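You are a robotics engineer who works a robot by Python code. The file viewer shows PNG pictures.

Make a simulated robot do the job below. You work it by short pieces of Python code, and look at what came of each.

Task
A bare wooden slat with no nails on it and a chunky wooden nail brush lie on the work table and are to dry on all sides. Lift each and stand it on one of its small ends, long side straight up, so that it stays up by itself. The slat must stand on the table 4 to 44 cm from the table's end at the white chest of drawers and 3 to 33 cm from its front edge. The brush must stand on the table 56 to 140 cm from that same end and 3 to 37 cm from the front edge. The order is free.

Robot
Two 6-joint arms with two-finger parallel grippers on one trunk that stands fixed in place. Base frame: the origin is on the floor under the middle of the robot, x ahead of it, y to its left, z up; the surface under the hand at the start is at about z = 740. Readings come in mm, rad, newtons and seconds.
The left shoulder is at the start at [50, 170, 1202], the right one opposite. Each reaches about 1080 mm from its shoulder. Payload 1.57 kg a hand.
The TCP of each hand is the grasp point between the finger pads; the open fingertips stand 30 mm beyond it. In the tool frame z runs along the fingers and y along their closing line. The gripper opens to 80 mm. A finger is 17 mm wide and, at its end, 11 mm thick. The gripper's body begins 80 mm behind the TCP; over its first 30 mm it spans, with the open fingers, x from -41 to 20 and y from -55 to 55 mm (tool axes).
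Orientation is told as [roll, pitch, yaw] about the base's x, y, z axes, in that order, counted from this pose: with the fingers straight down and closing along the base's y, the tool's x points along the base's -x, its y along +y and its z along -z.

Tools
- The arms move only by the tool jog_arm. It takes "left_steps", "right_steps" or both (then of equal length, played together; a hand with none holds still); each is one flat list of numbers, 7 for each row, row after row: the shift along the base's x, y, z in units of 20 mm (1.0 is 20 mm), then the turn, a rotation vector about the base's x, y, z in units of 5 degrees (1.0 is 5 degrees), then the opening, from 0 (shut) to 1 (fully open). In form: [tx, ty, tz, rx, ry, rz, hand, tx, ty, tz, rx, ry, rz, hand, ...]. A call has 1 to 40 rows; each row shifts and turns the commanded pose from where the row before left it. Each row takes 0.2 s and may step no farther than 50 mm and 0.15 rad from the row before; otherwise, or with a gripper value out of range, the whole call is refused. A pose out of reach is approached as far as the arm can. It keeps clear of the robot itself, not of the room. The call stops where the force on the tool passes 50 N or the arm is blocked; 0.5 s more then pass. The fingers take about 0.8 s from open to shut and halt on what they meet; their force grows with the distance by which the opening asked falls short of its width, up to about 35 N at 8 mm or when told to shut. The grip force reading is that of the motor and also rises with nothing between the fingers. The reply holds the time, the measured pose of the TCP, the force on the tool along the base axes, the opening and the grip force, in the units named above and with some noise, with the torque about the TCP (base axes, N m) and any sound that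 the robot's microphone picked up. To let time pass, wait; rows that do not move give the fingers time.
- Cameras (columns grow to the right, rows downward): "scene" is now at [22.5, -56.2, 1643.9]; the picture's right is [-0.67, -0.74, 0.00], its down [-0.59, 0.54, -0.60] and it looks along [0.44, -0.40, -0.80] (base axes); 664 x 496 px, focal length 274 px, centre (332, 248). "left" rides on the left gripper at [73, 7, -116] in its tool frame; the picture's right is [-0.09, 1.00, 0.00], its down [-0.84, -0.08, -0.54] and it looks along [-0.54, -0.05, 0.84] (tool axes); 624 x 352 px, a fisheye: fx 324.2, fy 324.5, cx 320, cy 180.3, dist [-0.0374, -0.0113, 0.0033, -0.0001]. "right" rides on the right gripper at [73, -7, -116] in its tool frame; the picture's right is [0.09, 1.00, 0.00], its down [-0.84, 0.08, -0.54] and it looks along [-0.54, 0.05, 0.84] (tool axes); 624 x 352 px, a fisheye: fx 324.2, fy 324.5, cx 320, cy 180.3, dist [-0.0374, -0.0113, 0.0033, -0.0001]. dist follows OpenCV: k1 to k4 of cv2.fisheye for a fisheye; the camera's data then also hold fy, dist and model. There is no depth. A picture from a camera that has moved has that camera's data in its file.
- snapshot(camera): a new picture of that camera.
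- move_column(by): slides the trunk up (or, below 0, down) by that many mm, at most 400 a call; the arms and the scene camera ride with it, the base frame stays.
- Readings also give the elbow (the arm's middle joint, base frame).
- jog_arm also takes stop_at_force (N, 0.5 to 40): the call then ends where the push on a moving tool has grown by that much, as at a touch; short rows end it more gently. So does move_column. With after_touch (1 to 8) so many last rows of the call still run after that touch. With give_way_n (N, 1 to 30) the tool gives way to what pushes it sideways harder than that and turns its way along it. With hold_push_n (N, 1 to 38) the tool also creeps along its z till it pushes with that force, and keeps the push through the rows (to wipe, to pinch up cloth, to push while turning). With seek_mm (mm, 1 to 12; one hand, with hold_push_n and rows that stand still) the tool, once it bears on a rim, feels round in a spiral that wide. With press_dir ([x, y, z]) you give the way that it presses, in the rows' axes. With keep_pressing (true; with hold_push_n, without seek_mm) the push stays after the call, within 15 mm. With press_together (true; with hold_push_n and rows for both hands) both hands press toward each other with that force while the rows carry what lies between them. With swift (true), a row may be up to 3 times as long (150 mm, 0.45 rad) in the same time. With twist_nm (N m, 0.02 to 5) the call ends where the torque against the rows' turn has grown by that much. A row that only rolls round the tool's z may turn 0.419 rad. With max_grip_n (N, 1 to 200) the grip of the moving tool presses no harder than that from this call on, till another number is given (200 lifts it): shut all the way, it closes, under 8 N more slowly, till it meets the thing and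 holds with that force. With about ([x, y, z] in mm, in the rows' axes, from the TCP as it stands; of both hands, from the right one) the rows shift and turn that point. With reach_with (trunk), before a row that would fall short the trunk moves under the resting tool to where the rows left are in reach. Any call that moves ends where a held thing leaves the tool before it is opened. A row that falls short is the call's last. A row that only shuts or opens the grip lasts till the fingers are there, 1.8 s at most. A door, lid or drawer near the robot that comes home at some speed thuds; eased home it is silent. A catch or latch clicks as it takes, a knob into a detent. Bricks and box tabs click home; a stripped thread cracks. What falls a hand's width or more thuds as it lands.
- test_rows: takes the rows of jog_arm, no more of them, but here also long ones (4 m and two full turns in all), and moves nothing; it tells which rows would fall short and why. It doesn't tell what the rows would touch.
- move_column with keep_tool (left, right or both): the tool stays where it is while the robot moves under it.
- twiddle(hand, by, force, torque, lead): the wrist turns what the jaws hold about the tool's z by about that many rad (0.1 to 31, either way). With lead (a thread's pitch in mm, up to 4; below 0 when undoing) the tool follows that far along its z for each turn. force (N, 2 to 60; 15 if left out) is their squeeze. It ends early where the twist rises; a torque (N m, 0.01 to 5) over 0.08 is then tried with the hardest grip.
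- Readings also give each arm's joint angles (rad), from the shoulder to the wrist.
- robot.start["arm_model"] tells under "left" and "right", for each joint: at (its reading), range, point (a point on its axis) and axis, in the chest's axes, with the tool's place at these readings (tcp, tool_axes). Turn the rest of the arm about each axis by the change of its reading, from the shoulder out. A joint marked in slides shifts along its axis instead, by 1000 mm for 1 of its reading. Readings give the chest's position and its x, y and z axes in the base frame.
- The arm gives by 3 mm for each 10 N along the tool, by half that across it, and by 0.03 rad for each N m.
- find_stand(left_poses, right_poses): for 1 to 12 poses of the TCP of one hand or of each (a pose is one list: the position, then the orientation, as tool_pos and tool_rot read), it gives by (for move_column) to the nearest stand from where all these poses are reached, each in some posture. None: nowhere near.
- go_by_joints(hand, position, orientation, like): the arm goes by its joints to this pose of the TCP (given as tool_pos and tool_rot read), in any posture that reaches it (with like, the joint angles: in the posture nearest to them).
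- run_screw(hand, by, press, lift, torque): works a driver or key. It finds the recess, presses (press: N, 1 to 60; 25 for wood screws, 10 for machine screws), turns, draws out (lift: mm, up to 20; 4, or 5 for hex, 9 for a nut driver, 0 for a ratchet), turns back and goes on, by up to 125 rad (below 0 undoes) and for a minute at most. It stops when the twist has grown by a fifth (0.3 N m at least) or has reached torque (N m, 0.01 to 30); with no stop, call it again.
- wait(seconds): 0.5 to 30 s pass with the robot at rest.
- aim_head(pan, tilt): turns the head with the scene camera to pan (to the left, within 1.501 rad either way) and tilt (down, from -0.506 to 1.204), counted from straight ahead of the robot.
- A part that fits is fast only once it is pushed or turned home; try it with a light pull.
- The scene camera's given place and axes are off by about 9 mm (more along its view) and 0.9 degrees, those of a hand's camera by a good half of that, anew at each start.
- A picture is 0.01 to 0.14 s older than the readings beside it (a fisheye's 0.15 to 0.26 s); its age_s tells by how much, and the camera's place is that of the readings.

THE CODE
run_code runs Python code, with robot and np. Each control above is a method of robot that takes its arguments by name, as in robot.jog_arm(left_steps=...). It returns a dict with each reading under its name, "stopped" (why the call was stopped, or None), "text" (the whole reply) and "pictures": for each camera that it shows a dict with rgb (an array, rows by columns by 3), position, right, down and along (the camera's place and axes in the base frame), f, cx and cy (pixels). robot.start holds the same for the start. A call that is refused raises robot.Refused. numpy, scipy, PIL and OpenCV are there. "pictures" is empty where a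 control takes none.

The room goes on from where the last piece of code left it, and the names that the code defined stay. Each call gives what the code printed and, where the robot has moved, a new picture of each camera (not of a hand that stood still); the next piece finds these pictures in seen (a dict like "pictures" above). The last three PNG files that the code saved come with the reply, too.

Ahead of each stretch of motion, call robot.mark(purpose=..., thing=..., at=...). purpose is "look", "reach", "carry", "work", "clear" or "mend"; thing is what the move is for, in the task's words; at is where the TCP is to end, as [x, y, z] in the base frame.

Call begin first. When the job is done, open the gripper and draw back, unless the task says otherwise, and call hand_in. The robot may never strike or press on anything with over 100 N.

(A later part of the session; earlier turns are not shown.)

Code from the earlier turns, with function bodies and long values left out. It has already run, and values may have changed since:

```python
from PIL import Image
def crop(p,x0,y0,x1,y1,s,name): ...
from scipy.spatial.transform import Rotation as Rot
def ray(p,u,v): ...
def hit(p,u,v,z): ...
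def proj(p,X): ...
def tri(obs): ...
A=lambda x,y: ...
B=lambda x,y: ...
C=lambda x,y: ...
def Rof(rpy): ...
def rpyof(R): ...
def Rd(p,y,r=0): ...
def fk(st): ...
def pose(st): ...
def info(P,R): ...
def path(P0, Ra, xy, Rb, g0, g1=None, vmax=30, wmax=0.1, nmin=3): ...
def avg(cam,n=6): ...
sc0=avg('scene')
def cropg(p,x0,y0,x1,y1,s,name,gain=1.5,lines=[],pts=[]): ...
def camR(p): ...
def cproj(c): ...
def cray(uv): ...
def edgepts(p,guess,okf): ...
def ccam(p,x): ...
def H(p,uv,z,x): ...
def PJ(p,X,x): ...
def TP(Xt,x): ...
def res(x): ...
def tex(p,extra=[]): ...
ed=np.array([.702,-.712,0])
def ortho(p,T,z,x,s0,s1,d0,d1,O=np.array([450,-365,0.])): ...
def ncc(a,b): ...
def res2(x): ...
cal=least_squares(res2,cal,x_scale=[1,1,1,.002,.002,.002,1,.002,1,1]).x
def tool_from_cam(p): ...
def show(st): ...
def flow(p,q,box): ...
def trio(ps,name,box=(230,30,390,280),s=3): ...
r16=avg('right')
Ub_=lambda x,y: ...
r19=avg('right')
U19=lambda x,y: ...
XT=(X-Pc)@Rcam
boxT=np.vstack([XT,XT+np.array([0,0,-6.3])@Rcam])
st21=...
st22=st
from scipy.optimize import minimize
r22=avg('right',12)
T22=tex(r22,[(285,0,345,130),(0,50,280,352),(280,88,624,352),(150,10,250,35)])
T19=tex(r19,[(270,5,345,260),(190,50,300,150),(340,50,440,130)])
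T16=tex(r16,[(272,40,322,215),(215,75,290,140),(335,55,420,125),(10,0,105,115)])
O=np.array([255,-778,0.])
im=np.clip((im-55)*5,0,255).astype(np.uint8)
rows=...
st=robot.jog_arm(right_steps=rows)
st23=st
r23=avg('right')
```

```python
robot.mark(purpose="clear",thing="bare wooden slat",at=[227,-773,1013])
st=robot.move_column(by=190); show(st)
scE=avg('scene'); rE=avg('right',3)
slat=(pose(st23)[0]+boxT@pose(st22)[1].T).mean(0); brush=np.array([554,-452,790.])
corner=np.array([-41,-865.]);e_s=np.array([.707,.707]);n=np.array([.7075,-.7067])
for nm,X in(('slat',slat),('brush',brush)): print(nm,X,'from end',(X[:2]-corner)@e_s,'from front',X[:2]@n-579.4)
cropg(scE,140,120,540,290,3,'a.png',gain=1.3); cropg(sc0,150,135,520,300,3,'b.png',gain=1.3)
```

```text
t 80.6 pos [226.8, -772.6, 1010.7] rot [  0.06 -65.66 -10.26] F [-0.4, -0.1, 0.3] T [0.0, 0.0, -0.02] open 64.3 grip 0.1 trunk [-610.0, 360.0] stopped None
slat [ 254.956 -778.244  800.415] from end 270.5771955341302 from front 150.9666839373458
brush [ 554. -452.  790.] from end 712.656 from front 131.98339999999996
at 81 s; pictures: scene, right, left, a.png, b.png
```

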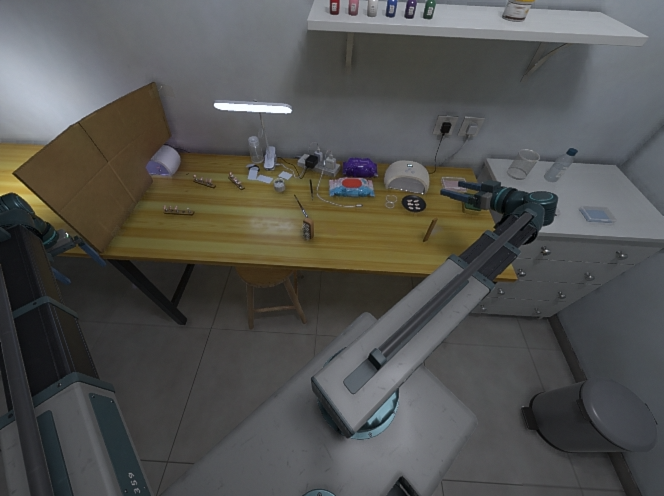

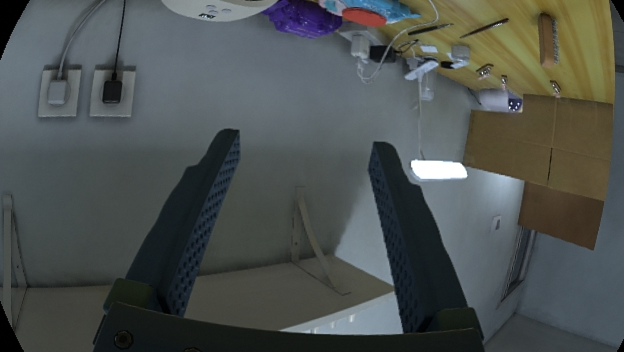

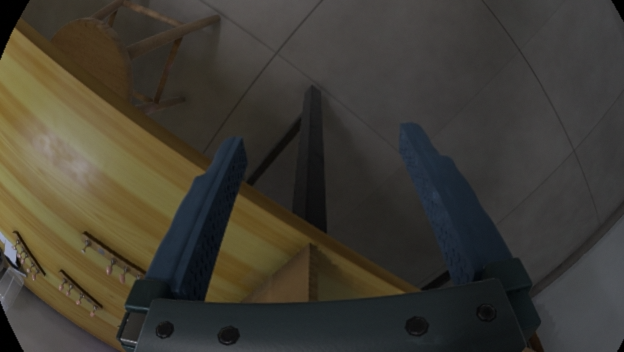

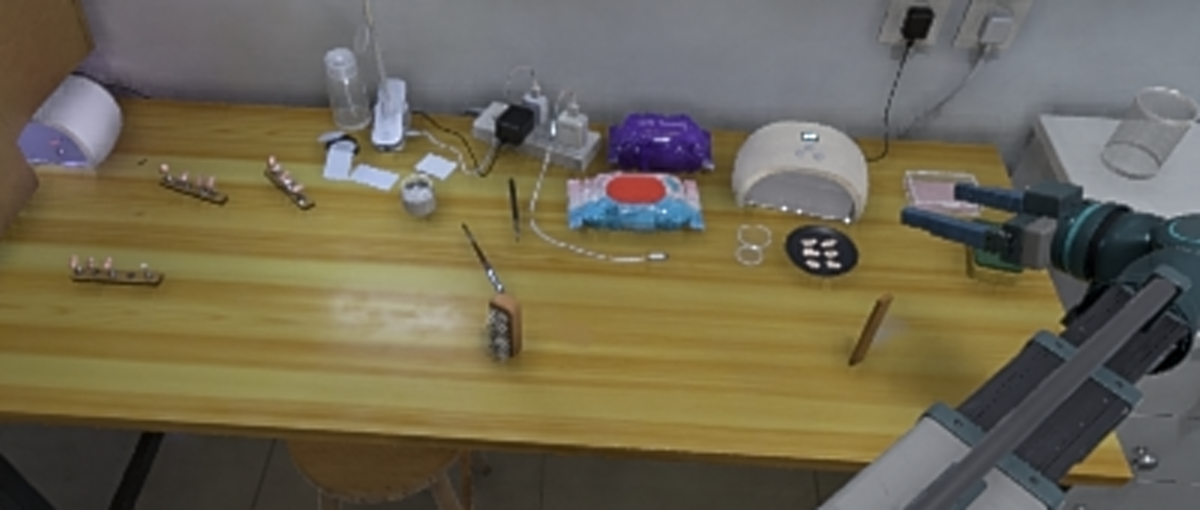

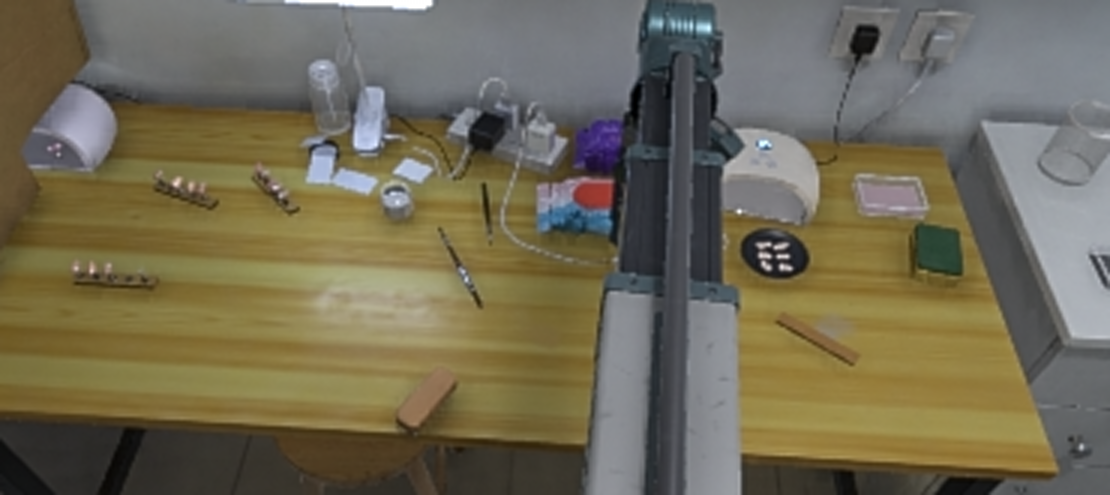

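Request:
hand_in()

```text
Handed in.
```

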